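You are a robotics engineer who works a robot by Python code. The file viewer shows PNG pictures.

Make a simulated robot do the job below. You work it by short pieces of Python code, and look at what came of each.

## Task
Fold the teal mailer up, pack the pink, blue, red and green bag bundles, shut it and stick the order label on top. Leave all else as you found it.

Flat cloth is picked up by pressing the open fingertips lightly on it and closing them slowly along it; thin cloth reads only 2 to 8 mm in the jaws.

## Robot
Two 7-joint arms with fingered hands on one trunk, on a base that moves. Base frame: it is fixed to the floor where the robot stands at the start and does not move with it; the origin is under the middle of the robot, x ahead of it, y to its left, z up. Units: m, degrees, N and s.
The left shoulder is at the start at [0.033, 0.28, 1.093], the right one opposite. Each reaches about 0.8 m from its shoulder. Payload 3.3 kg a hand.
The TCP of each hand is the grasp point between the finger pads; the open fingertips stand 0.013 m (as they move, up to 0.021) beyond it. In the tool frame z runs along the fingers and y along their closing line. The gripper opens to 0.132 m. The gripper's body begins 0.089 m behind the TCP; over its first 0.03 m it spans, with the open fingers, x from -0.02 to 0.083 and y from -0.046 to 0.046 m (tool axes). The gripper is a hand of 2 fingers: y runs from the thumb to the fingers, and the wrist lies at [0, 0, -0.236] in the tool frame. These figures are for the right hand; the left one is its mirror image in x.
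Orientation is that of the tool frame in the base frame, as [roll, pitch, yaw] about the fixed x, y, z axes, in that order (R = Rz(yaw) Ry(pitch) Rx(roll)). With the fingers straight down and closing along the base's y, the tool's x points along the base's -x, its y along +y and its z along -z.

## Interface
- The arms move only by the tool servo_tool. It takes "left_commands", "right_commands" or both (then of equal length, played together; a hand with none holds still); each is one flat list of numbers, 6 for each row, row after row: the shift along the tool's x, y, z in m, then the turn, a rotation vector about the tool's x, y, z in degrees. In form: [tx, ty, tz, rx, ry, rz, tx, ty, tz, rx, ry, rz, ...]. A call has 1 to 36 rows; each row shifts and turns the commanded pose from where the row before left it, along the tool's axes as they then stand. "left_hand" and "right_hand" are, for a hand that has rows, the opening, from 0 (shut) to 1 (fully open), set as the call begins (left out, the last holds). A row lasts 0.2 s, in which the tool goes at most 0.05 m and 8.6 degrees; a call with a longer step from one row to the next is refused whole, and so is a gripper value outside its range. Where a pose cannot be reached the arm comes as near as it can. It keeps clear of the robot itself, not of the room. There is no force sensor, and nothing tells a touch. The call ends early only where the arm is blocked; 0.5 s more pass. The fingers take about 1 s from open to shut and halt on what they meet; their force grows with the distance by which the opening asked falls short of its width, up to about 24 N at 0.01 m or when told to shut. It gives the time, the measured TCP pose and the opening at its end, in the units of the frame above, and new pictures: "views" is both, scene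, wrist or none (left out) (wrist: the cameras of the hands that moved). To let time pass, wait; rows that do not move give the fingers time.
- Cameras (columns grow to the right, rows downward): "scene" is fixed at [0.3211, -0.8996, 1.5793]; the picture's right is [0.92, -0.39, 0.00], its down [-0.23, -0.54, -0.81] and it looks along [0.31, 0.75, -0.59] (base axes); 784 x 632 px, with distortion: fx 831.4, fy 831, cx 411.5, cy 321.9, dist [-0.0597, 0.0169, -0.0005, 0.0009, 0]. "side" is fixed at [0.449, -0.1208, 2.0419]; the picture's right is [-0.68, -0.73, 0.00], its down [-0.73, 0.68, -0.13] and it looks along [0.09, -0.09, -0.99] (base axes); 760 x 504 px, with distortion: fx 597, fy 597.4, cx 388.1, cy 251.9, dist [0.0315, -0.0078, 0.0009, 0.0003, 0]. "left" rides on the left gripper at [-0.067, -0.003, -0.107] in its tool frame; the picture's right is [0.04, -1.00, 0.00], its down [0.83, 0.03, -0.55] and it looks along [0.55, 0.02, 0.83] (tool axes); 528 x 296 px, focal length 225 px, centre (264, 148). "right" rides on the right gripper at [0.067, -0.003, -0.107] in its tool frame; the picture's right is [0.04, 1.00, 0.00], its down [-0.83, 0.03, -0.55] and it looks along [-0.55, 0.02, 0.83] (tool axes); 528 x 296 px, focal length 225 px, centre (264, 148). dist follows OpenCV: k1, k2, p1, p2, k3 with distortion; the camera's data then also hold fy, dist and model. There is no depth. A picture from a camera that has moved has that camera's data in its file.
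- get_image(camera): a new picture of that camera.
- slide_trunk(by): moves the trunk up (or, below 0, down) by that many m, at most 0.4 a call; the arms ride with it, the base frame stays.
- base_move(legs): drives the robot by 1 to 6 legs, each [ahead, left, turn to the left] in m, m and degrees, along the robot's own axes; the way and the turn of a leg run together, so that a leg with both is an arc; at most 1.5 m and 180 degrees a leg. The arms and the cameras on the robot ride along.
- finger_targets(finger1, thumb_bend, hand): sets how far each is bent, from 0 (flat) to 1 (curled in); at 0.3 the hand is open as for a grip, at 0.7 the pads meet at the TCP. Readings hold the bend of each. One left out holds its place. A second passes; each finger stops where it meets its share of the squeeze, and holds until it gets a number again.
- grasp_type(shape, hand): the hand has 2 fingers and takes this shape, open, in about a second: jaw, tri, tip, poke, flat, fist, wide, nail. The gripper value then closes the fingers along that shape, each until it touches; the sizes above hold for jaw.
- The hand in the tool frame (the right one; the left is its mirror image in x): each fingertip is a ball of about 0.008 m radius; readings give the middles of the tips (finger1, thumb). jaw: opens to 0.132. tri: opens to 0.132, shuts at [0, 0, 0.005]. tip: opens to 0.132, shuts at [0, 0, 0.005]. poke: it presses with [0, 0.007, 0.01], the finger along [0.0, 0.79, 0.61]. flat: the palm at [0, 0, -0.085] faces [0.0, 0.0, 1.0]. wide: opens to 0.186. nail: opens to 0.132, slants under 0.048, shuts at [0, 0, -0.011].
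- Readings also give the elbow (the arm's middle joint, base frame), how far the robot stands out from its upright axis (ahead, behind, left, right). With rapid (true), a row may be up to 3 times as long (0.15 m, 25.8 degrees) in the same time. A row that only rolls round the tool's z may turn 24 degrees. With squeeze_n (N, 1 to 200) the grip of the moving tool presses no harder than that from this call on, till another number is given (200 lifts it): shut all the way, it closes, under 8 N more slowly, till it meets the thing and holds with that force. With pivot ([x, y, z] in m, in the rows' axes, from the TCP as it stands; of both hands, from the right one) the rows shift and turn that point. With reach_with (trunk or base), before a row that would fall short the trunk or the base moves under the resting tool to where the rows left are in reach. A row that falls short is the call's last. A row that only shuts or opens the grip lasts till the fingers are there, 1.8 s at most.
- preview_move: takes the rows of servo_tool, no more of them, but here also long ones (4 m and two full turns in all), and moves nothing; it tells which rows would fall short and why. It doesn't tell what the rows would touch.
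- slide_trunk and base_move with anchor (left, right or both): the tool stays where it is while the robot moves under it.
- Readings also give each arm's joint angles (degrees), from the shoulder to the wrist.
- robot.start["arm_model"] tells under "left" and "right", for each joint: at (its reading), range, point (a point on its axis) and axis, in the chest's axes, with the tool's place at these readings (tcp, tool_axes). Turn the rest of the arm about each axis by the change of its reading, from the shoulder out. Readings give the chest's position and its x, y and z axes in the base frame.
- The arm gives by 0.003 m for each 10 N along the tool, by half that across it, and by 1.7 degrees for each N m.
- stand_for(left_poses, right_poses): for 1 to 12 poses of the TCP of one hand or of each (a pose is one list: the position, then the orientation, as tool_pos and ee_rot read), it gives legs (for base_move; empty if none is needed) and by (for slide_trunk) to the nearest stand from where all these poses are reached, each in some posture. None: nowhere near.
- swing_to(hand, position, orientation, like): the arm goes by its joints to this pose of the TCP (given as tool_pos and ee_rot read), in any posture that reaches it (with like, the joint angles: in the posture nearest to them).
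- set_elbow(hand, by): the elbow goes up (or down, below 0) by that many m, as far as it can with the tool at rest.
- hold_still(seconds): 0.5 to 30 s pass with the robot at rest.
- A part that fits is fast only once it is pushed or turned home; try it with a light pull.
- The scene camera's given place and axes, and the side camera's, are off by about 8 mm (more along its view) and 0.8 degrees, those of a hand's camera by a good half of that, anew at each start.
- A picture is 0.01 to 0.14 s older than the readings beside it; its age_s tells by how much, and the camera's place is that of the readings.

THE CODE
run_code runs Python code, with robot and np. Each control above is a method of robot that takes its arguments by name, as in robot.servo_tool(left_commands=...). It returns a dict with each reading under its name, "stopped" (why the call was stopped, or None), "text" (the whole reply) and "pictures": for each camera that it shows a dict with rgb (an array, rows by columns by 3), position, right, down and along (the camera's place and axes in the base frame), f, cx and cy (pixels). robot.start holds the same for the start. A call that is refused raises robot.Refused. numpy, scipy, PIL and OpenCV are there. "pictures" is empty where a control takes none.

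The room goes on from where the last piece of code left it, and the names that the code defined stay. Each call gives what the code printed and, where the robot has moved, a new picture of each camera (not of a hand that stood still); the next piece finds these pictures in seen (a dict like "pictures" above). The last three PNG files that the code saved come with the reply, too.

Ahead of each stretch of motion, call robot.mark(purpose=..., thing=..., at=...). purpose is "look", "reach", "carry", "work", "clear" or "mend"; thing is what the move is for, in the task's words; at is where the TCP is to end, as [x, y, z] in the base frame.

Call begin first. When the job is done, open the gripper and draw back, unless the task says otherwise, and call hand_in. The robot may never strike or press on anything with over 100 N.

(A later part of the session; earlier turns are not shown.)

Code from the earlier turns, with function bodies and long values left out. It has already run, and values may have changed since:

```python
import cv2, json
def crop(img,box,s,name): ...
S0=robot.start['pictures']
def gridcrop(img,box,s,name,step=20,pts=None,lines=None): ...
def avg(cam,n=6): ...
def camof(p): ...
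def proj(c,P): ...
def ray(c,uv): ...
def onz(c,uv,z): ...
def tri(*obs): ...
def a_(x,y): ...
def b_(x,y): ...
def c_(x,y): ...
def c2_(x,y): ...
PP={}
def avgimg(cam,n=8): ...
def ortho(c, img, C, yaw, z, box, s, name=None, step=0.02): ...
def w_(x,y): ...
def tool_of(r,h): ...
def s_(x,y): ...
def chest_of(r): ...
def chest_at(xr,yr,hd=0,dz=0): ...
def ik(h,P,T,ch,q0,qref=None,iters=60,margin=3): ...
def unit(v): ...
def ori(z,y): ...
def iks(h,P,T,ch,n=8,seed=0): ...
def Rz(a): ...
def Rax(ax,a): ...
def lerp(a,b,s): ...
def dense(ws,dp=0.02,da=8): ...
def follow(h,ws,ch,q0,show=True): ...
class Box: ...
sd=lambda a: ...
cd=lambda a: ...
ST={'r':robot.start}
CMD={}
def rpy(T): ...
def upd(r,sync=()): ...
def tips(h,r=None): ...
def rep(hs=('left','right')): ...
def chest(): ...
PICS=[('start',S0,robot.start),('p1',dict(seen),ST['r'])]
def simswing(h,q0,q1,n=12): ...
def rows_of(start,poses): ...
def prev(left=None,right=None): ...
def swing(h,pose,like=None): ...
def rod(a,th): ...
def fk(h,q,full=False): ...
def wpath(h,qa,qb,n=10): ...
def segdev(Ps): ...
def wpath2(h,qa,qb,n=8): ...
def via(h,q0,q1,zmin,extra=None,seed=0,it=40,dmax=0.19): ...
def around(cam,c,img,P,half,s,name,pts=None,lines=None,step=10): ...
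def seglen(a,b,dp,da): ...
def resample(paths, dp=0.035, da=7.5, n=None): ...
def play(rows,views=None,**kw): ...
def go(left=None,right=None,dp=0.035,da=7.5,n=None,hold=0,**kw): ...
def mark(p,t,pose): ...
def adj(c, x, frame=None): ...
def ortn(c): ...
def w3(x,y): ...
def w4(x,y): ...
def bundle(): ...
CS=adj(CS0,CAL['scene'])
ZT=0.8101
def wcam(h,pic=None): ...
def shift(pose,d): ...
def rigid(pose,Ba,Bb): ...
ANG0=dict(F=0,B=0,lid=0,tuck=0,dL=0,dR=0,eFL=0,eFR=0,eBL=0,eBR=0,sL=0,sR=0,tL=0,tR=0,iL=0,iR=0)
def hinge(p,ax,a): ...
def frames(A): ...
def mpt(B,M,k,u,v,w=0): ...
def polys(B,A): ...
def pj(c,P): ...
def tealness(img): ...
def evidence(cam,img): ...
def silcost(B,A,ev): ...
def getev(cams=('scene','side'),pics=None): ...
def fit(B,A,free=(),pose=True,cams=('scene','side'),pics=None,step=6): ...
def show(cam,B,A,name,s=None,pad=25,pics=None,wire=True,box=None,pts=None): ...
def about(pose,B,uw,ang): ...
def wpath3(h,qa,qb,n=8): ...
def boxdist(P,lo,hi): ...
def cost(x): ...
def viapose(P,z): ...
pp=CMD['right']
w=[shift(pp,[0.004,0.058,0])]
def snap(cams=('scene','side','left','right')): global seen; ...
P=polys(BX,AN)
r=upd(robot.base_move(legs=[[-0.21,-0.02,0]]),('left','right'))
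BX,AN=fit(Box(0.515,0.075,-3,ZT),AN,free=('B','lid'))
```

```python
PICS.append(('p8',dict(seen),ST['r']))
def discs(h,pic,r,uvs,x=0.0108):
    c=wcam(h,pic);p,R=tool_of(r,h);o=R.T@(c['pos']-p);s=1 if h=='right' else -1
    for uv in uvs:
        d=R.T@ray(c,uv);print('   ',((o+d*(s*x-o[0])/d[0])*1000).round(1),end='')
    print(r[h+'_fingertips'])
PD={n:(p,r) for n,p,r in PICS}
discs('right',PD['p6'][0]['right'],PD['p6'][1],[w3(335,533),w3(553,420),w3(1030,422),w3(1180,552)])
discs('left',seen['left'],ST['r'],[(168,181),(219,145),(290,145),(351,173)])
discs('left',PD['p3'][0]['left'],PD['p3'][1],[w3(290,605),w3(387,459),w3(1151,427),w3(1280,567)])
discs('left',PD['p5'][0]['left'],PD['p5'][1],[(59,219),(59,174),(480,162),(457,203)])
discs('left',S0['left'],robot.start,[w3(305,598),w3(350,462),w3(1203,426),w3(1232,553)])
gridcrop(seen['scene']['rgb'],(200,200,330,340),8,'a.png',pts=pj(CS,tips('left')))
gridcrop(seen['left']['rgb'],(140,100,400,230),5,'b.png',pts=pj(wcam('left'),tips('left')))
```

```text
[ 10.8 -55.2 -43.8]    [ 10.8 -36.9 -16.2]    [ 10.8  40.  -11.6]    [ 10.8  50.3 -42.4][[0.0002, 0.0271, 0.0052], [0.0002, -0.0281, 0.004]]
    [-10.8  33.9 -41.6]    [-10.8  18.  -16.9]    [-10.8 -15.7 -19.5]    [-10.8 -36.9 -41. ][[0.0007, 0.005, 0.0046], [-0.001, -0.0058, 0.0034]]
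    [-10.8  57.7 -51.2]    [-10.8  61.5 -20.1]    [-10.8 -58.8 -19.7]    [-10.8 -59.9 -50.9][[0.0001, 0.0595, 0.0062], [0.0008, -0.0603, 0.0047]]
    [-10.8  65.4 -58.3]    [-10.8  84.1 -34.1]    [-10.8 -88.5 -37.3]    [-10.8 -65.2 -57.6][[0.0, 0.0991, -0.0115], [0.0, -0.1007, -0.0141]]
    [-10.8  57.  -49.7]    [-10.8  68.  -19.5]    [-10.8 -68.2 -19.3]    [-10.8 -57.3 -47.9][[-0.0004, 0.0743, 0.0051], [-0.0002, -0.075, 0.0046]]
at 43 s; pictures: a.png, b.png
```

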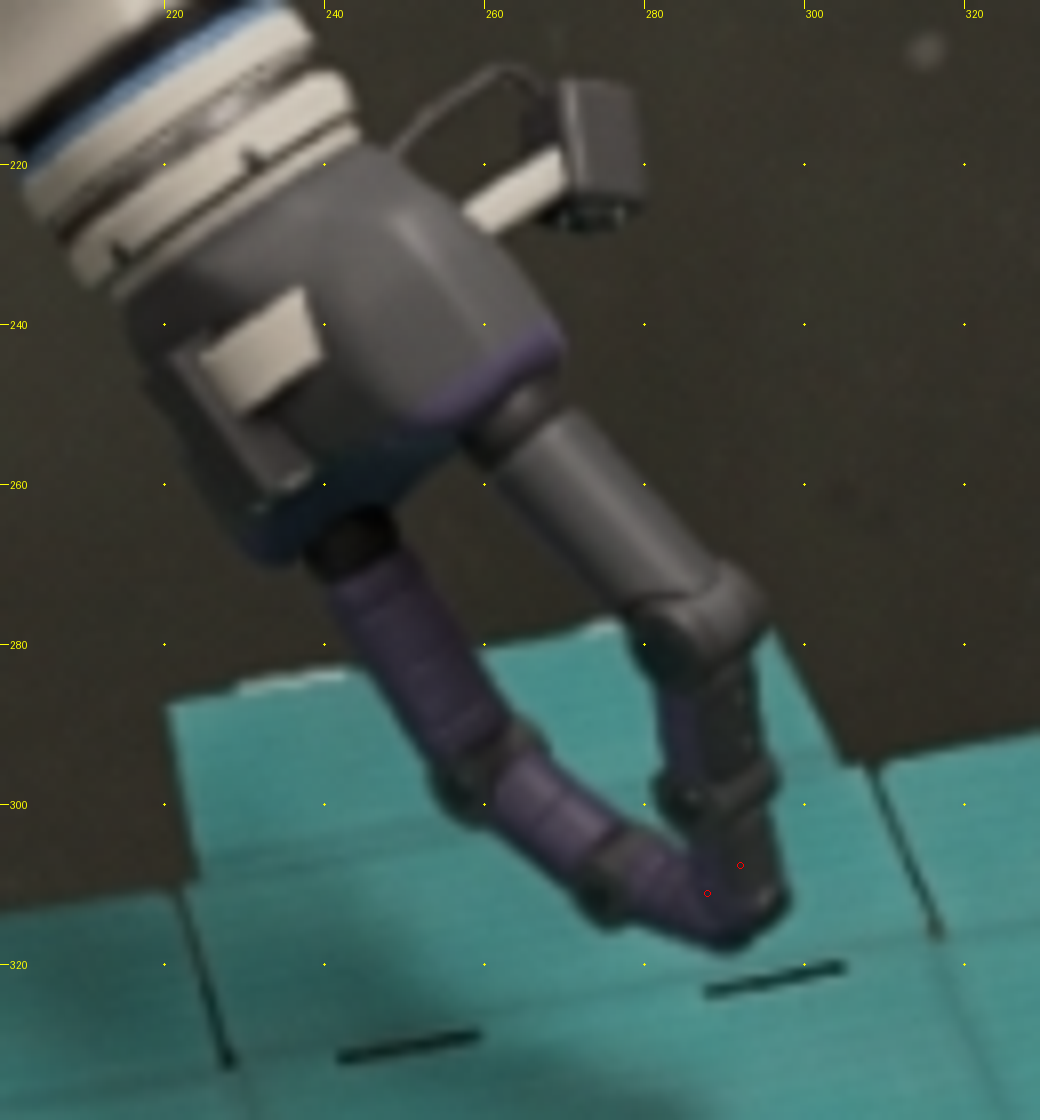

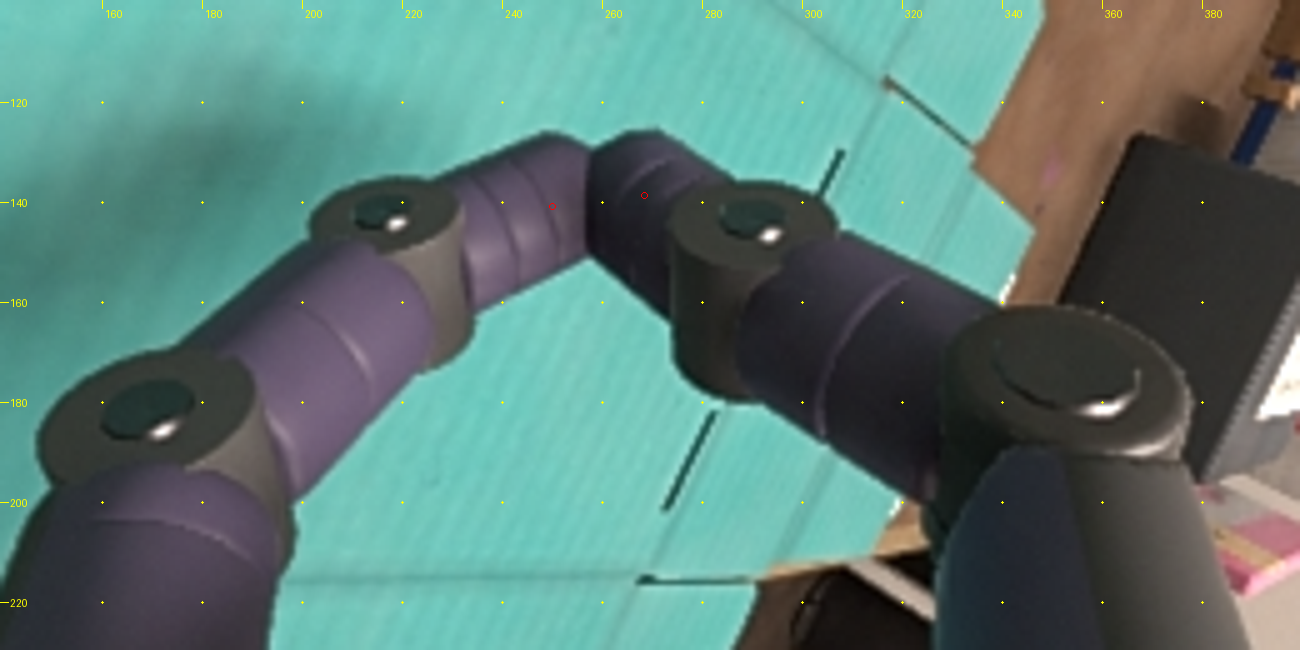

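```python
_ty=[5.4,27.5,60,74.5,100]
def fingerpts(ty):
    I=lambda v:np.interp(ty,_ty,v)
    return np.array([[28,-90],[I([35,49,59,57,65]),I([-41,-46,-51,-49,-58])],[I([17,36,60,68,86]),I([-18,-18,-20,-19.5,-36])],[ty,I([4.5,5,5,5,-13])]])
def handsph(h,ty,ty2=None):
    S=[];s=1 if h=='right' else -1
    for nm,sg,t in (('f',1,ty),('t',-1,ty if ty2 is None else ty2)):
        J=fingerpts(t)
        for i,(n,r) in enumerate((('prox',10.5),('mid',9.5),('dist',8.8))):
            for f in (0,0.25,0.5,0.75): p=J[i]*(1-f)+J[i+1]*f;S.append((nm+n,0,sg*p[0],p[1],r+(1 if f==0 else 0)))
        S.append((nm+'tip',0,sg*J[3][0],J[3][1],8.8))
    for y in (-24,0,24):
        for z in (-105,-122): S.append(('palm',0,y,z,23))
    S+=[('brk',-s*30,0,-115,12),('cam',s*68,0,-116,18),('cam',s*45,0,-125,12),('flange',0,0,-150,35),('flange',0,0,-175,37),('wrist',0,0,-205,42),('wrist',0,0,-236,55)]
    return [a[0] for a in S],np.array([a[1:4] for a in S])/1000,np.array([a[4] for a in S])/1000
def polydist(Q,P):
    n=np.cross(P[1]-P[0],P[-1]-P[0]);n=n/np.linalg.norm(n);e1=unit(P[1]-P[0]);e2=np.cross(n,e1)
    d=(Q-P[0])@n;q=np.column_stack([(Q-P[0])@e1,(Q-P[0])@e2]);p=np.column_stack([(P-P[0])@e1,(P-P[0])@e2])*1000
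    o=np.array([max(0,-cv2.pointPolygonTest(p.astype(np.float32),(float(a*1000),float(b*1000)),True))/1000 for a,b in q])
    return np.hypot(d,o)
OBST={}
def obox(name,c,yaw,half): OBST[name]=(np.array(c),Rz(yaw),np.array(half))
obox('table',(0.431+0.35,-0.13+0.0175,0.4),2.87,(0.35,0.351,0.4));obox('mat',(0.451+0.24,-0.136+0.012,0.804),2.75,(0.24,0.332,0.0045))
obox('printer',(0.574,-0.283,0.845),5.8,(0.054,0.059,0.038))
def bundlebox(n,a,b): a,b=PP[a],PP[b];d=b-a;obox(n,np.r_[(a[:2]+b[:2])/2,0.861],np.degrees(np.arctan2(d[1],d[0])),(0.076,0.0045,0.0525))
for n,a,b in (('pink','pinkL','pinkR'),('red','redB','redF'),('blue','blueB','blueF'),('green','greenL','greenR'),('purple','purpL','purpR'),('black','blkL','blkR')): bundlebox(n,a,b)
def clear(h,pose,ty,B=None,A=None,lim=0.008,ty2=None,skip=()):
    nm,C,r=handsph(h,ty,ty2);Q=pose[0]+C@pose[1].T;out=[]
    if B is not None:
        for k,P in polys(B,A).items():
            if k in skip: continue
            d=polydist(Q,P)-r;i=d.argmin()
            if d[i]<lim: out.append('%s/%s %.0f'%(k,nm[i],d[i]*1000))
    for k,(c,R,hf) in OBST.items():
        if k in skip: continue
        q=np.abs((Q-c)@R)-hf;d=np.linalg.norm(np.maximum(q,0),axis=1)+np.minimum(q.max(1),0)-r;i=d.argmin()
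        if d[i]<lim: out.append('%s/%s %.0f'%(k,nm[i],d[i]*1000))
    return out
def AA(A=None,**k): d=dict(A or AN);d.update(k);return d
B2=Box(0.511,0.069,-2.5,ZT)
HZ=(0.58*sd(40),-0.81*sd(40),-cd(40));HY=(-0.58,0.81,0)
hold=B2.pose((42,84,14),HZ,HY)
for th in (90,110,120,130): print(th,clear('left',hold,5.4,B2,AA(ANG0,B=th),0.02))
follow('left',[hold],chest(),ST['r']['left_joint angles'])
def push(B,th,r=47,v=-5,off=0):
    s=min(1,th/100);pitch=20-48*s;yaw=42-10*s
    z=np.array([cd(pitch)*cd(yaw),cd(pitch)*sd(yaw),sd(pitch)]);y=np.array([-sd(yaw),cd(yaw),0])
    T=ori(B.d(*z),B.d(*y))
    n=np.array([sd(th),0,cd(th)]);rad=np.array([-cd(th),0,sd(th)])
    nm,C,rr=handsph('right',5.4);ext=((C@T.T)@B.d(*n)+rr)[[nm.index('ftip'),nm.index('ttip')]].max()*1000
    return (B.p(*(np.array([-69,v,-0.75])+rad*r-n*(ext+0.9+off))),T)
ws=[]
for th in (0,20,40,60,80,100,120):
    p=push(B2,th);ws.append(p);print(th,p[0],p[1][:,0].round(2),clear('right',p,5.4,B2,AA(ANG0,B=th),0.015))
follow('right',[CMD['right']]+ws,chest(),ST['r']['right_joint angles']);
```

```text
90 ['base/ftip -2', 'F/ttip 18', 'dL/wrist 13', 'sL/fdist 6', 'table/ftip 8', 'mat/ftip -0']
110 ['base/ftip -2', 'F/ttip 18', 'dL/flange -18', 'sL/fdist 6', 'table/ftip 8', 'mat/ftip -0']
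120 ['base/ftip -2', 'F/ttip 18', 'lid/palm 12', 'dL/palm -21', 'sL/fdist 6', 'table/ftip 8', 'mat/ftip -0']
130 ['base/ftip -2', 'F/ttip 18', 'lid/tprox 8', 'dL/palm -16', 'sL/fdist 6', 'table/ftip 8', 'mat/ftip -0']
    0 [0.557 0.151 0.824] [  93.   12. -108.   27.  -43.   38. -112.] err 0.0000 elbow [0.23 0.3  1.08]
0 [0.3949 0.0691 0.7981] [ 0.26  0.22 -0.94] ['B/ftip 2', 'lid/fdist 6', 'dR/brk 13', 'table/ttip 11']
20 [0.3933 0.0691 0.8134] [ 0.14  0.11 -0.98] ['B/ttip 2', 'lid/fdist 11']
40 [0.3968 0.069  0.8287] [ 0.01  0.01 -1.  ] ['B/ttip 2', 'lid/tdist 13']
60 [0.4052 0.0686 0.8424] [-0.13 -0.08 -0.99] ['B/ttip 2', 'lid/tdist 12']
80 [0.418  0.0681 0.8529] [-0.27 -0.16 -0.95] ['B/ttip 2', 'lid/tdist 13']
100 [0.4341 0.0674 0.8584] [-0.41 -0.23 -0.88] ['B/ttip 2', 'lid/ttip 12']
120 [0.4513 0.0666 0.8581] [-0.41 -0.23 -0.88] ['B/ttip 2', 'lid/ttip 10']
    0 [0.214 0.069 0.837] [-21.  -2. -44. 117.  -2. -11. -18.] err 0.0000 elbow [-0.16 -0.27  0.82]
    1 [0.395 0.069 0.798] [ 25.  -7. -63.  51.  32.  33. -62.] err 0.0000 elbow [ 0.06 -0.24  0.83]
    2 [0.393 0.069 0.813] [ 25.   1. -69.  74.  32.   8. -67.] err 0.0000 elbow [ 0.06 -0.28  0.82]
    3 [0.397 0.069 0.829] [ 27.   4. -69.  87.  30. -13. -71.] err 0.0000 elbow [ 0.07 -0.29  0.83]
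    4 [0.405 0.069 0.842] [ 32.   3. -68.  94.  28. -33. -71.] err 0.0000 elbow [ 0.09 -0.29  0.84]
    5 [0.418 0.068 0.853] [ 38.   2. -66.  96.  22. -51. -66.] err 0.0000 elbow [ 0.12 -0.28  0.86]
    6 [0.434 0.067 0.858] [ 43.  -3. -58.  93.   5. -64. -57.] err 0.0000 elbow [ 0.14 -0.26  0.88]
    7 [0.451 0.067 0.858] [ 45.  -3. -56.  89.   1. -61. -54.] err 0.0000 elbow [ 0.14 -0.26  0.88]
at 43 s; pictures: none, as the robot has not moved
```

```python
pp=CMD['right']
HZ=(0.5*sd(42),-0.866*sd(42),-cd(42));HY=(-0.5,0.866,0)
hold=B2.pose((36,82,18),HZ,HY)
prev(left=[shift(hold,[0,0,0.02]),hold,B2.pose((36,122,13),HZ,HY)])
mark('reach','teal mailer',hold)
r=go(left=[shift(hold,[0,0,0.018]),hold],right=[shift(pp,[-0.012,-0.008,0])]*2,dp=[0.012,0.007]);rep()
r=go(left=[shift(hold,[0,0,-0.004])],dp=0.002);rep(['left'])
snap();BX,AN=fit(B2,AN,free=('B','lid'))
```

```text
every row is in reach
left fingertips at the last pose, as now bent (base frame): [[0.553, 0.188, 0.816], [0.556, 0.182, 0.823]]
left [0.5522 0.1503 0.8287]  dev mm [1.7 0.9 0.6] deg [ 0.3 -0.1 -0.2] gap 0.0003 q [92.8, 9.7, -113.9, 20.4, -39.5, 48.6, -115.0] tips [[0.0001, 0.0035, 0.0048], [-0.001, -0.0058, 0.0034]]
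right [0.2025 0.0605 0.8354]  dev mm [ 0.5 -0.5 -1.3] deg [-0.1  0.  -0. ] gap 0.0106 q [-26.6, -4.5, -39.2, 118.3, -9.2, -9.8, -20.7] tips [[-0.0008, -0.0058, 0.0], [0.0, -0.0182, 0.0023]]
left [0.5529 0.1494 0.828 ]  dev mm [2.4 0.  3.9] deg [ 0.4 -0.  -0.2] gap 0.0003 q [92.6, 9.3, -115.2, 19.7, -38.2, 49.6, -113.9] tips [[0.0001, 0.0035, 0.0048], [-0.0007, -0.006, 0.0035]]
box [0.5129 0.066 ] -2.75 {'B': 3.8, 'lid': -0.8}
at 45 s; pictures: scene, right, left, side
```

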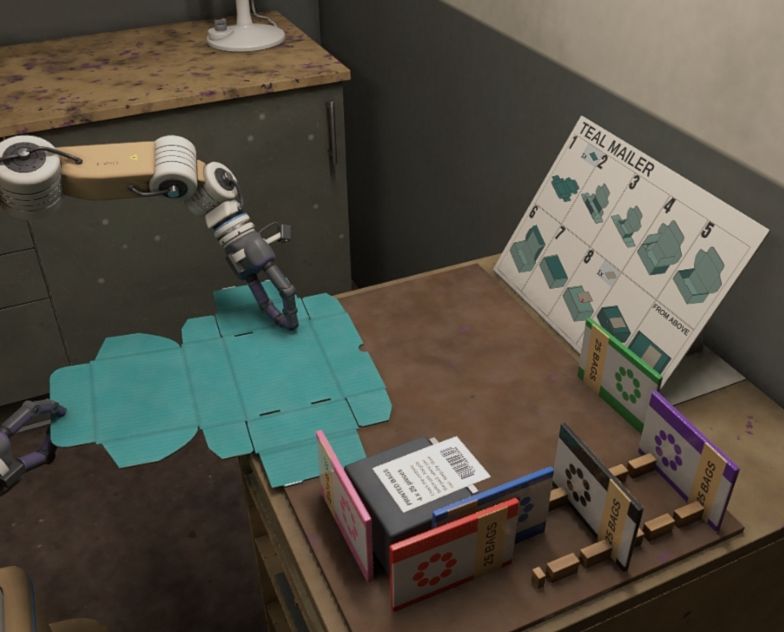

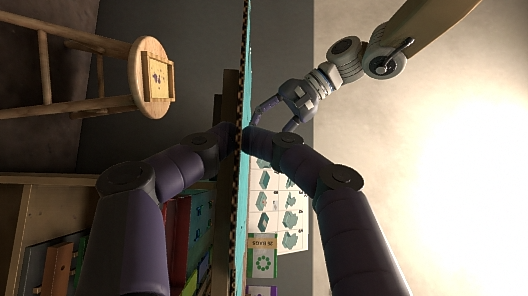

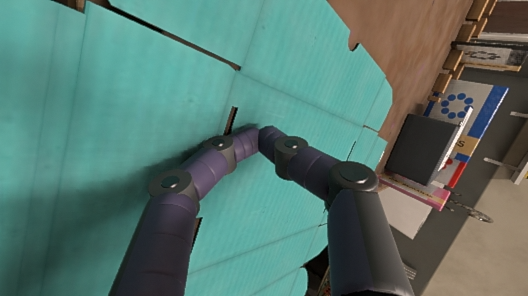

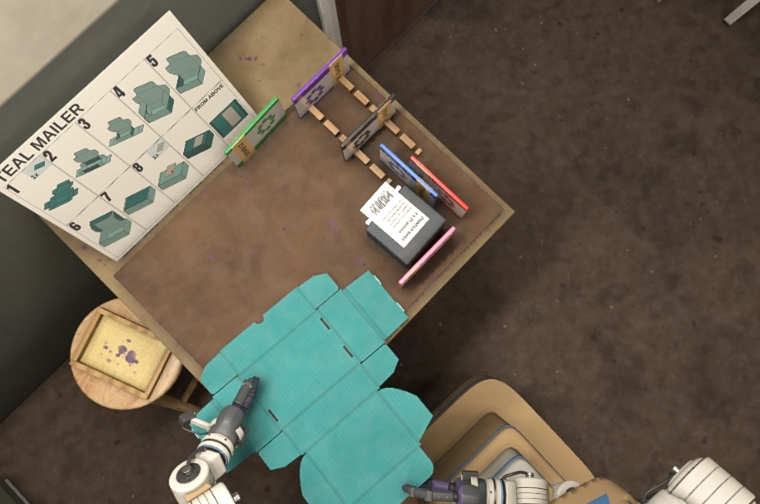

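```python
r=go(left=[shift(CMD['left'],[0,0,0])],n=1) if False else None
pp=CMD['right']
w=[shift(pp,[0,0,-0.004]),shift(pp,[0,0,-0.008]),shift(pp,[0,-0.01,-0.014]),shift(pp,[0,-0.035,-0.022]),shift(pp,[0.002,-0.065,-0.03]),shift(pp,[0.008,-0.095,-0.036])]
mark('clear','teal mailer',w[-1])
r=play({'right':w},right_hand=0.55);rep()
snap();BX,AN=fit(BX,AN,free=('B','lid','tuck'))
show('scene',BX,AN,'a.png')
```

```text
left [0.5529 0.1493 0.8279]  dev mm [ 2.4 -0.1  3.8] deg [ 0.6 -0.  -0.1] gap 0.0003 q [92.7, 9.2, -115.4, 19.6, -38.1, 49.7, -113.7] tips [[0.0001, 0.0035, 0.0048], [-0.0007, -0.006, 0.0035]]
right [ 0.2097 -0.0354  0.8003]  dev mm [-0.3 -1.4 -0.4] deg [-0.1 -0.1 -0.1] gap 0.0714 q [-26.5, 11.4, -27.4, 121.5, -14.2, -0.8, -4.6] tips [[0.0, 0.0429, 0.0048], [0.0003, -0.0447, 0.0043]]
box [0.5129 0.0668] -2.5 {'B': 3.8, 'lid': -5.2, 'tuck': 5.2}
at 47 s; pictures: scene, right, side, a.png
```

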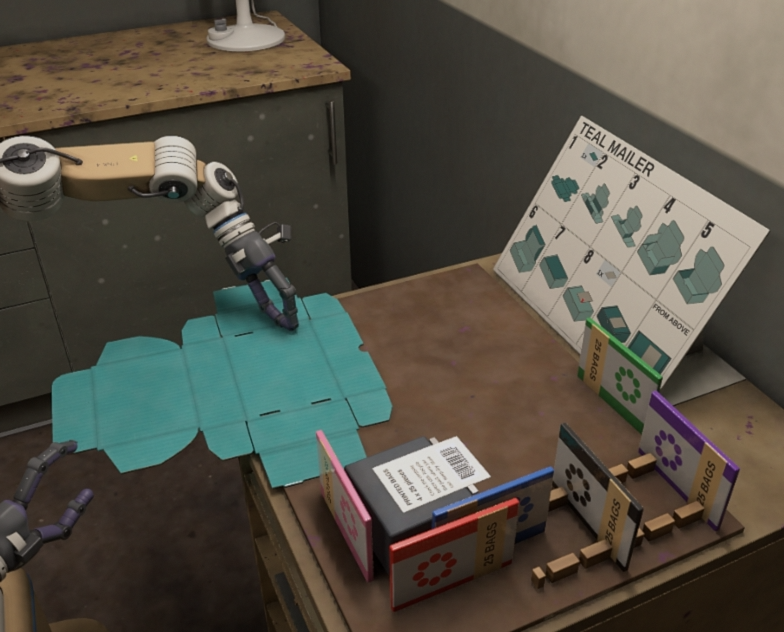

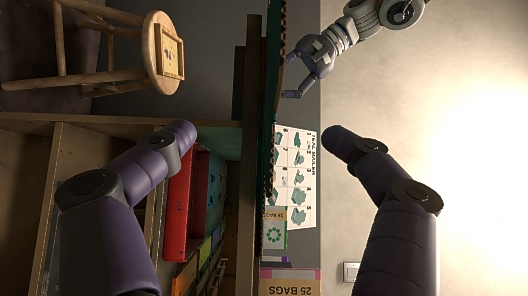

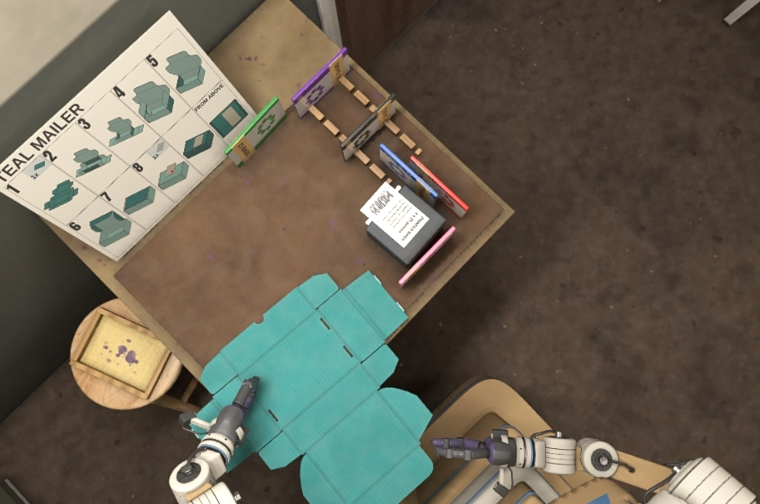

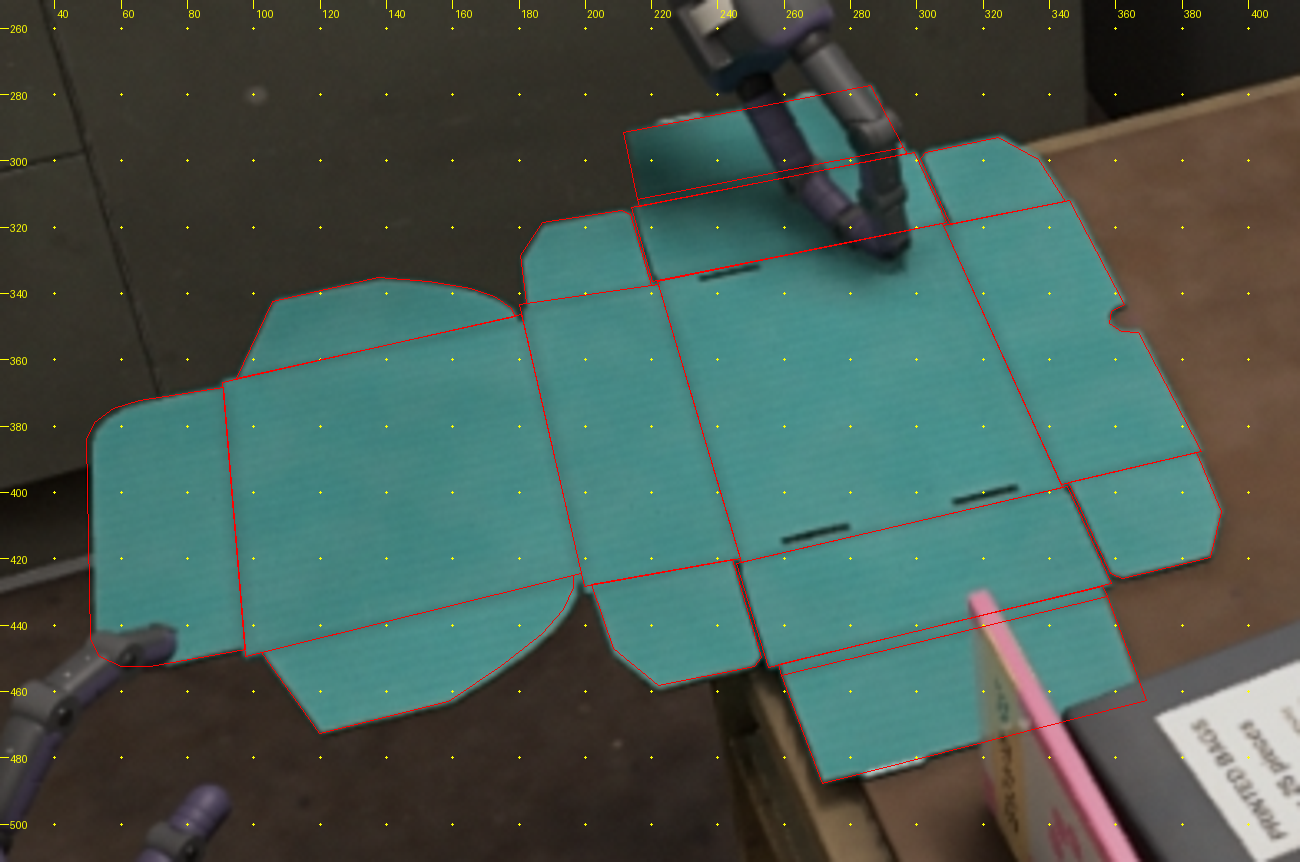

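```python
BX=Box(0.5129,0.0665,-2.6,ZT);AN=AA(ANG0)
p0=push(BX,0,r=50,v=25,off=12)
m1=lerp(CMD['right'],p0,0.45);m1=(np.array([0.27,-0.035,0.752]),m1[1])
m2=lerp(CMD['right'],p0,0.85);m2=(np.array([0.36,0.06,0.765]),m2[1])
arc=[push(BX,th,r=50,v=25) for th in range(0,71,10)]
for p in dense([CMD['right'],m1,m2,p0],0.03,12): print(p[0].round(3),clear('right',p,20,BX,AN,0.015))
prev(right=[m1,m2,p0]+arc);
```

```text
[ 0.21  -0.034  0.801] []
[ 0.225 -0.034  0.789] ['lid/ftip 13', 'tuck/ftip 11']
[ 0.24  -0.034  0.776] ['lid/ftip 11', 'tuck/ftip 14', 'dR/ftip 11']
[ 0.255 -0.035  0.764] []
[ 0.27  -0.035  0.752] []
[ 0.288 -0.016  0.755] []
[0.306 0.003 0.757] []
[0.324 0.022 0.76 ] []
[0.342 0.041 0.762] []
[0.36  0.06  0.765] []
[0.378 0.078 0.776] []
[0.395 0.097 0.786] ['B/ftip 14', 'lid/ftip 14', 'table/ttip 1']
right hand would fall short: row 2, 3, 4, 5, 6 (row 2: the arm would meet the robot's body; short by 0.005 m and 2.0 degrees; another posture of the arm reaches the last pose; with reach_with the robot looks for a place from which the rows are in reach)
right fingertips at the last pose, as now bent (base frame): [[0.394, 0.134, 0.85], [0.442, 0.059, 0.85]]
at 47 s; pictures: scene, side
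```

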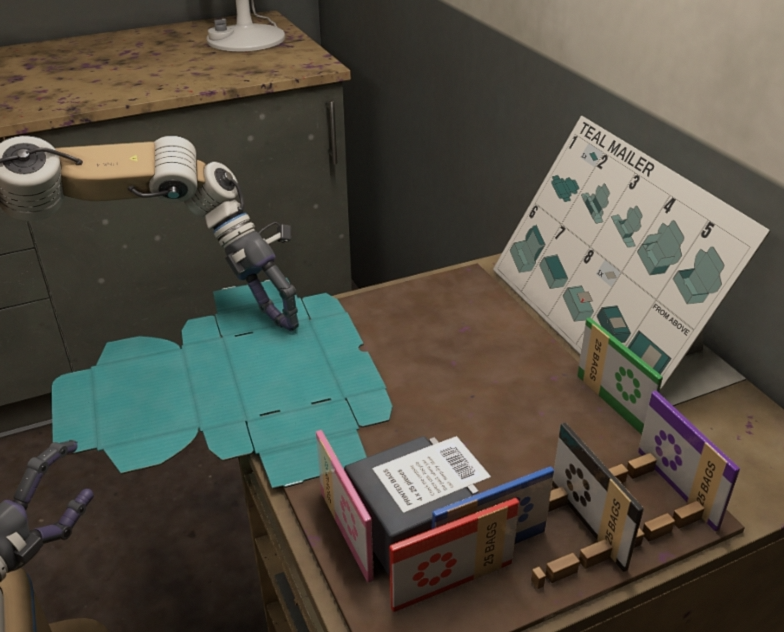

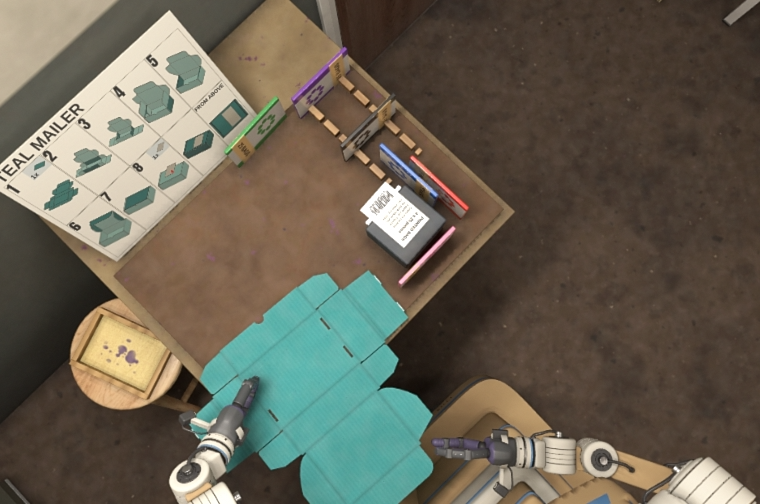

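```python
def push(B,th,r=47,v=-5,off=0,yaw0=50,yaw1=38):
    s=min(1,th/100);pitch=18-46*s;yaw=yaw0+(yaw1-yaw0)*s
    z=np.array([cd(pitch)*cd(yaw),cd(pitch)*sd(yaw),sd(pitch)]);y=np.array([-sd(yaw),cd(yaw),0])
    T=ori(B.d(*z),B.d(*y))
    n=np.array([sd(th),0,cd(th)]);rad=np.array([-cd(th),0,sd(th)])
    nm,C,rr=handsph('right',5.4);ext=((C@T.T)@B.d(*n)+rr)[[nm.index('ftip'),nm.index('ttip')]].max()*1000
    return (B.p(*(np.array([-69,v,-0.75])+rad*r-n*(ext+0.9+off))),T)
p0=push(BX,0,r=52,v=-15,off=12)
m1=lerp(CMD['right'],p0,0.45);m1=(np.array([0.27,-0.045,0.755]),m1[1])
m2=lerp(CMD['right'],p0,0.85);m2=(np.array([0.355,0.02,0.768]),m2[1])
arc=[push(BX,th,r=52-min(th,60)/20,v=-15) for th in range(0,121,10)]
for th,p in zip(range(0,121,10),arc): print(th,clear('right',p,5.4,BX,AA(B=th),0.01))
prev(right=[m1,m2,p0]+arc);
```

```text
0 ['B/ftip 2', 'lid/fdist 4', 'dR/brk 7']
10 ['B/ttip 2', 'lid/fdist 6']
20 ['B/ttip 2', 'lid/fdist 9']
30 ['B/ttip 2']
40 ['B/ttip 2', 'lid/tmid 10']
50 ['B/ttip 2', 'lid/tmid 9']
60 ['B/ttip 2', 'lid/tmid 8']
70 ['B/ttip 2', 'lid/tmid 9']
80 ['B/ttip 2']
90 ['B/ttip 2']
100 ['B/ttip 2']
110 ['B/ttip 2', 'lid/ttip 9']
120 ['B/ttip 2', 'lid/ttip 8']
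every row is in reach
right fingertips at the last pose, as now bent (base frame): [[0.432, 0.091, 0.858], [0.484, 0.019, 0.858]]
at 47 s; pictures: scene, side
```

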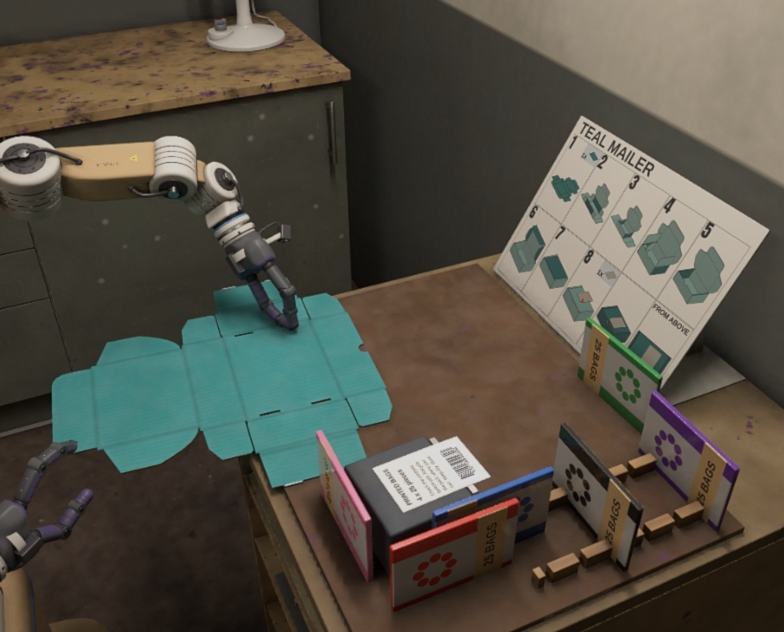

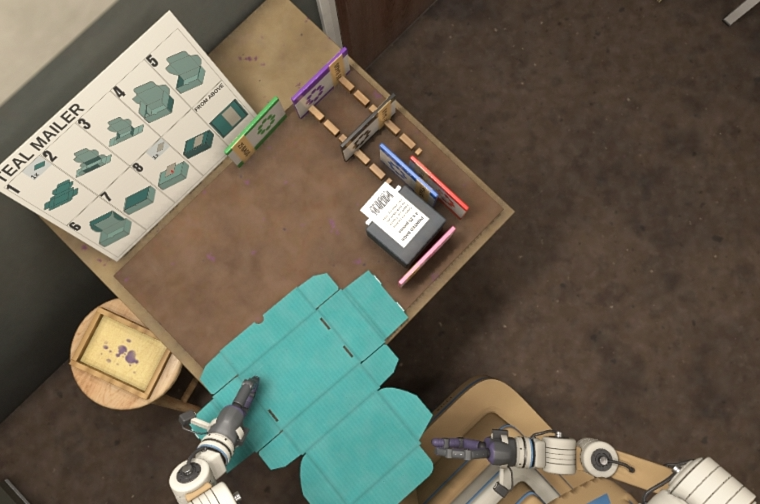

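```python
m0=lerp(CMD['right'],p0,0.25);m0=(np.array([0.222,-0.046,0.762]),m0[1])
mark('reach','teal mailer',p0)
r=go(right=[m0,m1,m2,p0],dp=[0.012,0.03,0.03,0.02],right_hand=0.0);rep(['right'])
mark('work','teal mailer',arc[-2])
r=go(right=arc[:5],dp=0.007);rep()
snap();BX,AN=fit(BX,AA(B=42),free=('B','lid','tuck'))
show('scene',BX,AN,'a.png')
```

```text
right [0.3944 0.0549 0.7869]  dev mm [ 3.1 -2.1  0.6] deg [-0.  -0.3 -0.2] gap 0.0 q [21.9, -2.8, -45.3, 56.5, 0.7, 37.1, -78.5] tips [[0.0002, 0.0076, 0.0064], [0.0002, -0.0047, 0.0051]]
left [0.5547 0.1493 0.8289]  dev mm [ 4.2 -0.1  4.8] deg [ 0.1 -0.3 -0.2] gap 0.0003 q [92.7, 9.4, -114.9, 19.7, -38.2, 49.6, -114.0] tips [[0.0, 0.0033, 0.0042], [-0.0005, -0.0077, 0.0041]]
right [0.395  0.0555 0.831 ]  dev mm [-0.9 -1.3  0.4] deg [-0.1 -0.1  0. ] gap 0.0 q [17.5, 2.6, -45.0, 92.0, 1.2, -10.7, -78.8] tips [[0.0005, 0.007, 0.0049], [-0.0002, -0.0032, 0.0043]]
box [0.5185 0.0703] -1.1 {'B': 12.0, 'lid': 0.0, 'tuck': 4.1}
at 52 s; pictures: scene, right, side, a.png
```

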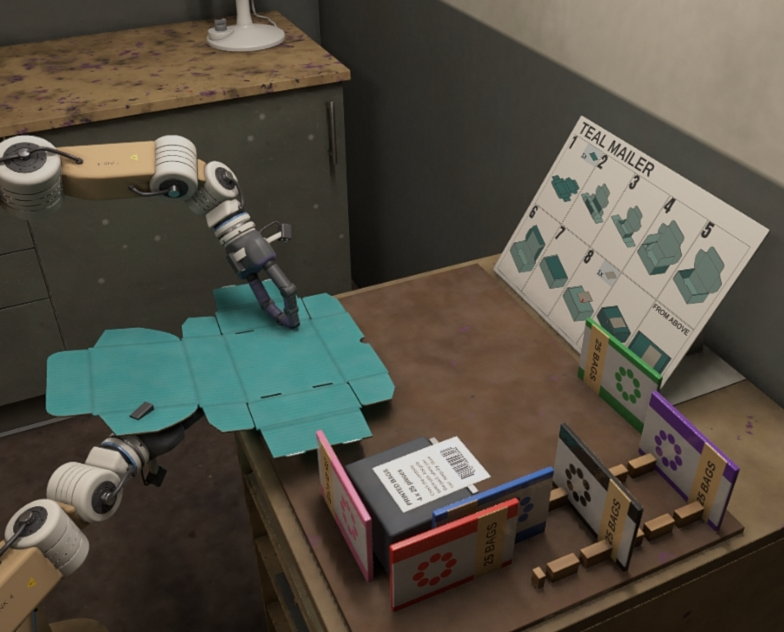

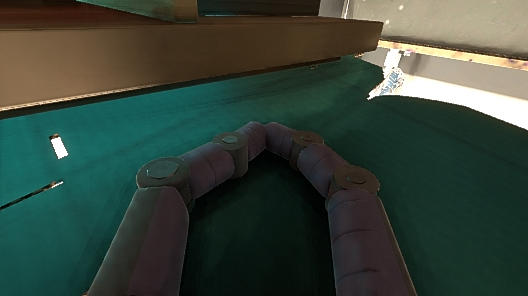

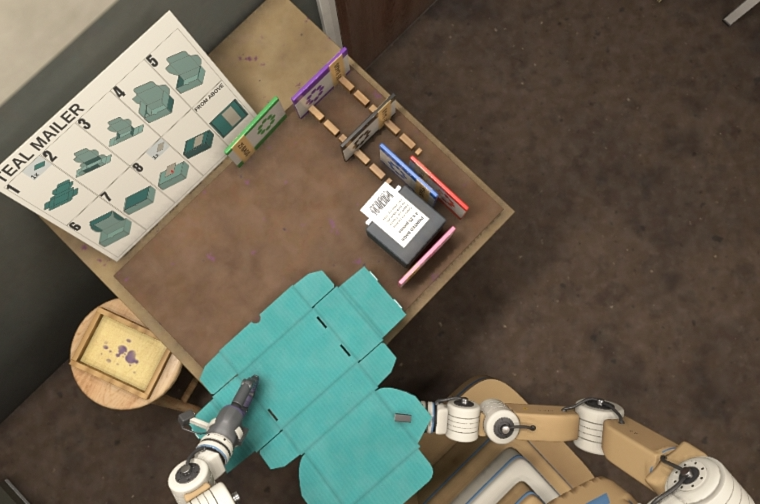

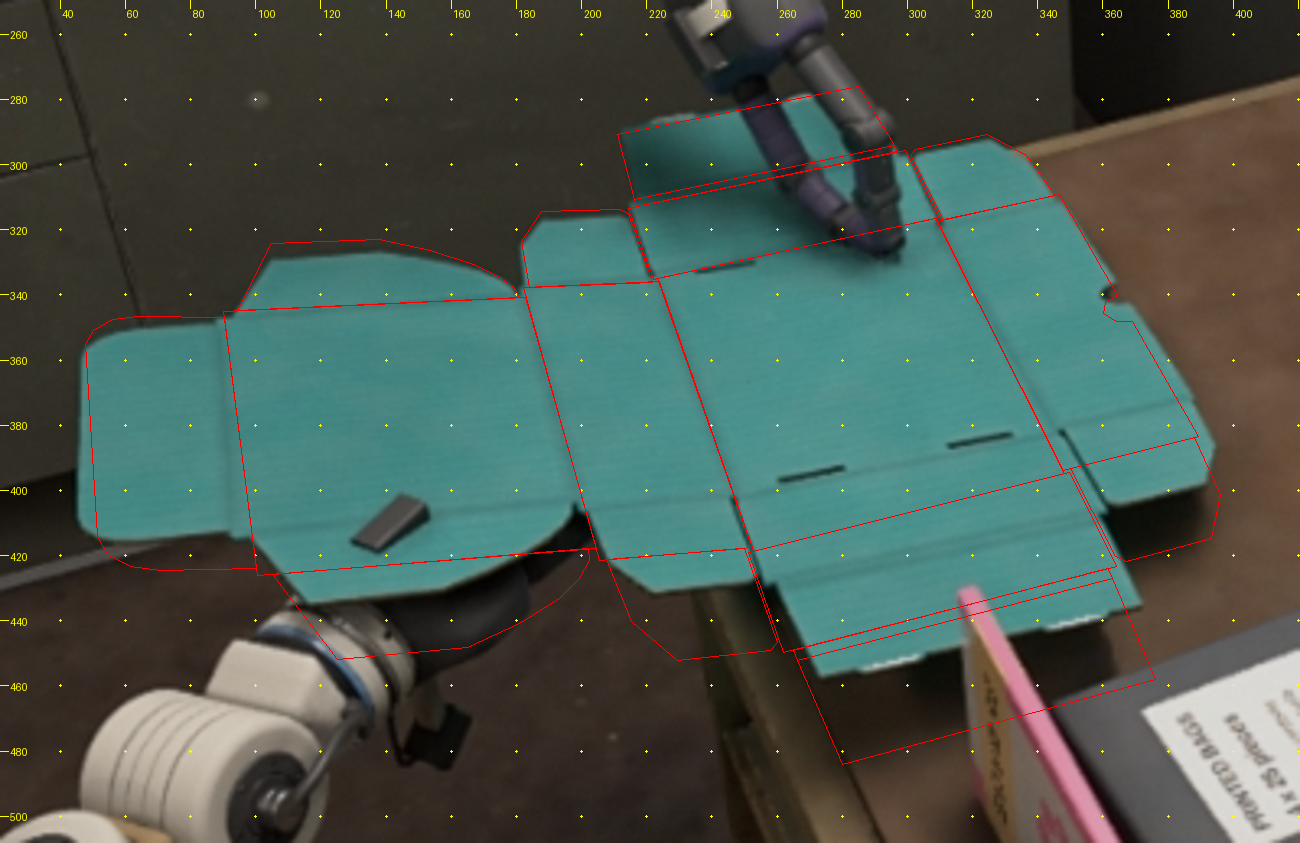

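```python
BX=Box(0.514,0.067,-2.4,ZT)
h2=BX.pose((10,18,14),HZ,HY)
prev(left=[h2])
mark('mend','teal mailer',h2)
r=go(left=[h2],dp=0.01);rep()
snap();BX,AN=fit(BX,AA(B=40,lid=0,tuck=0),free=('B','lid','tuck'))
show('scene',BX,AN,'a.png')
```

```text
every row is in reach
left fingertips at the last pose, as now bent (base frame): [[0.526, 0.082, 0.819], [0.529, 0.075, 0.826]]
left [0.5275 0.0854 0.8318]  dev mm [2.8 0.8 7.7] deg [ 0.4 -0.4  0.1] gap 0.0003 q [89.6, 15.0, -86.5, 41.1, -53.5, 19.4, -121.9] tips [[-0.0009, 0.0019, 0.0049], [-0.0005, -0.0077, 0.0041]]
right [0.3958 0.0554 0.8293]  dev mm [-0.1 -1.4 -1.3] deg [ 0.1  0.  -0. ] gap 0.0 q [17.4, 2.6, -44.9, 91.8, 1.2, -10.5, -78.7] tips [[0.0005, 0.007, 0.0049], [-0.0002, -0.0032, 0.0043]]
box [0.5144 0.0659] -2.4 {'B': 21.6, 'lid': 4.1, 'tuck': -10.9}
at 54 s; pictures: scene, right, left, side, a.png
```

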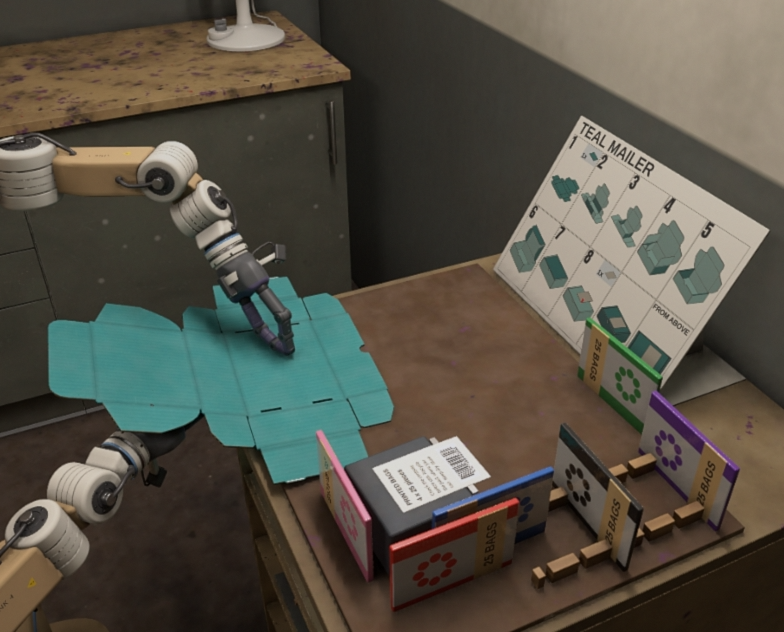

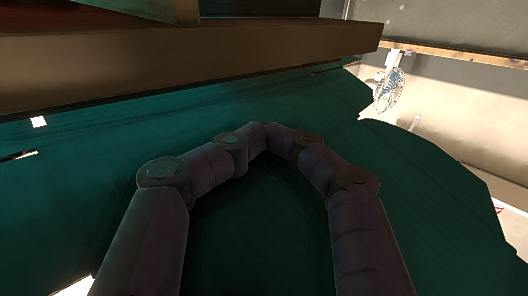

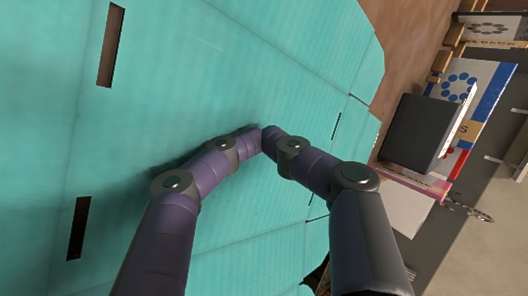

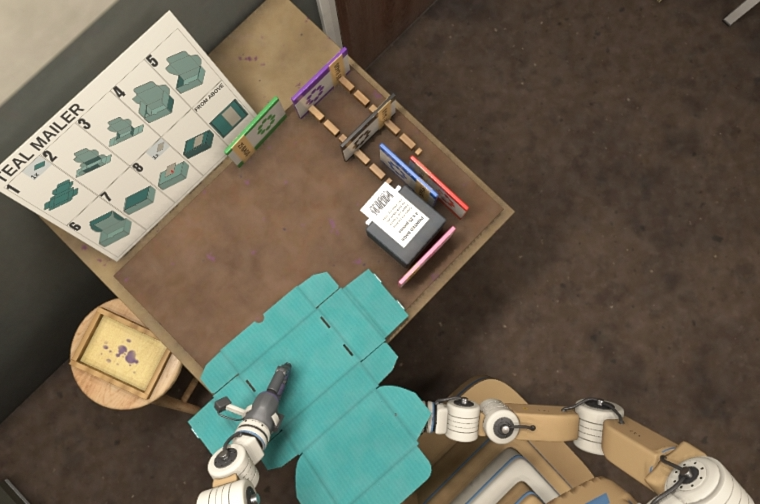

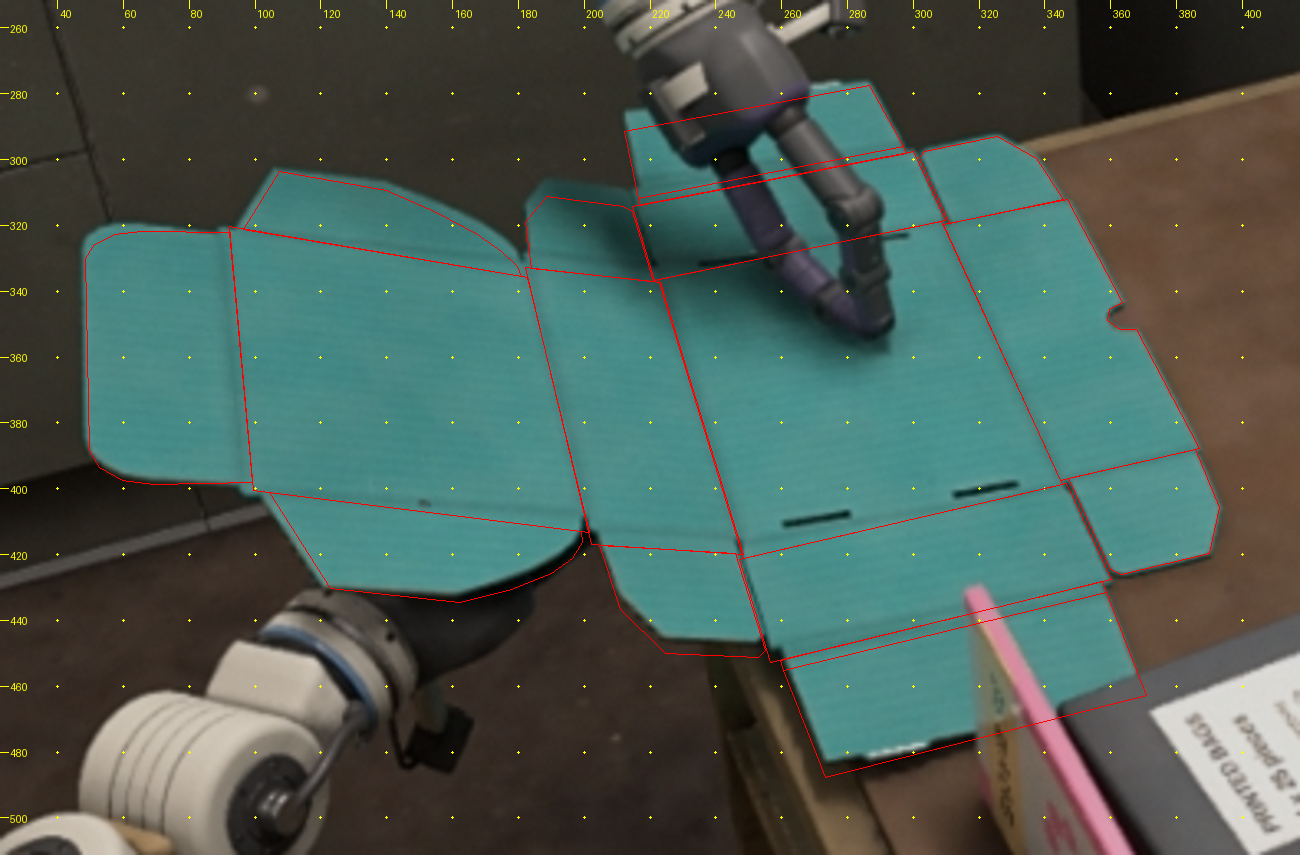

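```python
def push(B,th,r=47,v=-5,off=0,yaw0=46,yaw1=36):
    s=min(1,th/100);pitch=20-36*s-0.4*max(0,th-100);yaw=yaw0+(yaw1-yaw0)*s
    z=np.array([cd(pitch)*cd(yaw),cd(pitch)*sd(yaw),sd(pitch)]);y=np.array([-sd(yaw),cd(yaw),0])
    T=ori(B.d(*z),B.d(*y))
    n=np.array([sd(th),0,cd(th)]);rad=np.array([-cd(th),0,sd(th)])
    nm,C,rr=handsph('right',5.4);ext=((C@T.T)@B.d(*n)+rr)[[nm.index('ftip'),nm.index('ttip')]].max()*1000
    return (B.p(*(np.array([-69,v,-0.75])+rad*r-n*(ext+0.9+off))),T)
BX=Box(0.5144,0.0662,-2.4,ZT)
ths=[26,35,45,55,65]
arc=[push(BX,th,r=115,v=-12) for th in ths]
for th,p in zip(ths,arc): print(th,clear('right',p,5.4,BX,AA(ANG0,B=th),0.01),clear('left',CMD['left'],5.4,BX,AA(ANG0,B=th+10),0.02))
prev(right=arc+[push(BX,th,r=115,v=-12) for th in (90,110,130)])
mark('work','teal mailer',arc[-1])
r=go(right=arc,dp=0.012);rep()
snap();BX,AN=fit(BX,AA(ANG0,B=65),free=('B','lid','tuck'))
show('scene',BX,AN,'a.png')
```

```text
26 ['lid/ttip 2'] ['base/ftip -2', 'table/ftip 8', 'mat/ftip -0']
35 ['lid/ttip 2'] ['base/ftip -2', 'table/ftip 8', 'mat/ftip -0']
45 ['lid/ttip 2'] ['base/ftip -2', 'table/ftip 8', 'mat/ftip -0']
55 ['lid/ttip 2'] ['base/ftip -2', 'table/ftip 8', 'mat/ftip -0']
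65 ['lid/ttip 2'] ['base/ftip -2', 'dL/wrist -5', 'table/ftip 8', 'mat/ftip -0']
every row is in reach
right fingertips at the last pose, as now bent (base frame): [[0.507, 0.061, 0.906], [0.512, 0.053, 0.906]]
left [0.5268 0.084  0.8274]  dev mm [ 2.1 -0.6  3.3] deg [-0.1 -0.3 -0. ] gap 0.0003 q [89.0, 15.0, -86.3, 41.2, -53.0, 19.4, -121.9] tips [[0.0011, 0.0029, 0.005], [-0.0005, -0.0077, 0.0041]]
right [0.3814 0.0573 0.9076]  dev mm [-0.7 -2.4  0.7] deg [ 0.1 -0.  -0. ] gap 0.0 q [15.1, -4.6, -44.9, 108.5, 9.1, -33.4, -89.7] tips [[0.0005, 0.007, 0.0049], [0.0, -0.0021, 0.003]]
box [0.5144 0.0636] -2.15 {'B': 65.0, 'lid': 0.0, 'tuck': 5.2}
at 57 s; pictures: scene, right, left, side, a.png
```

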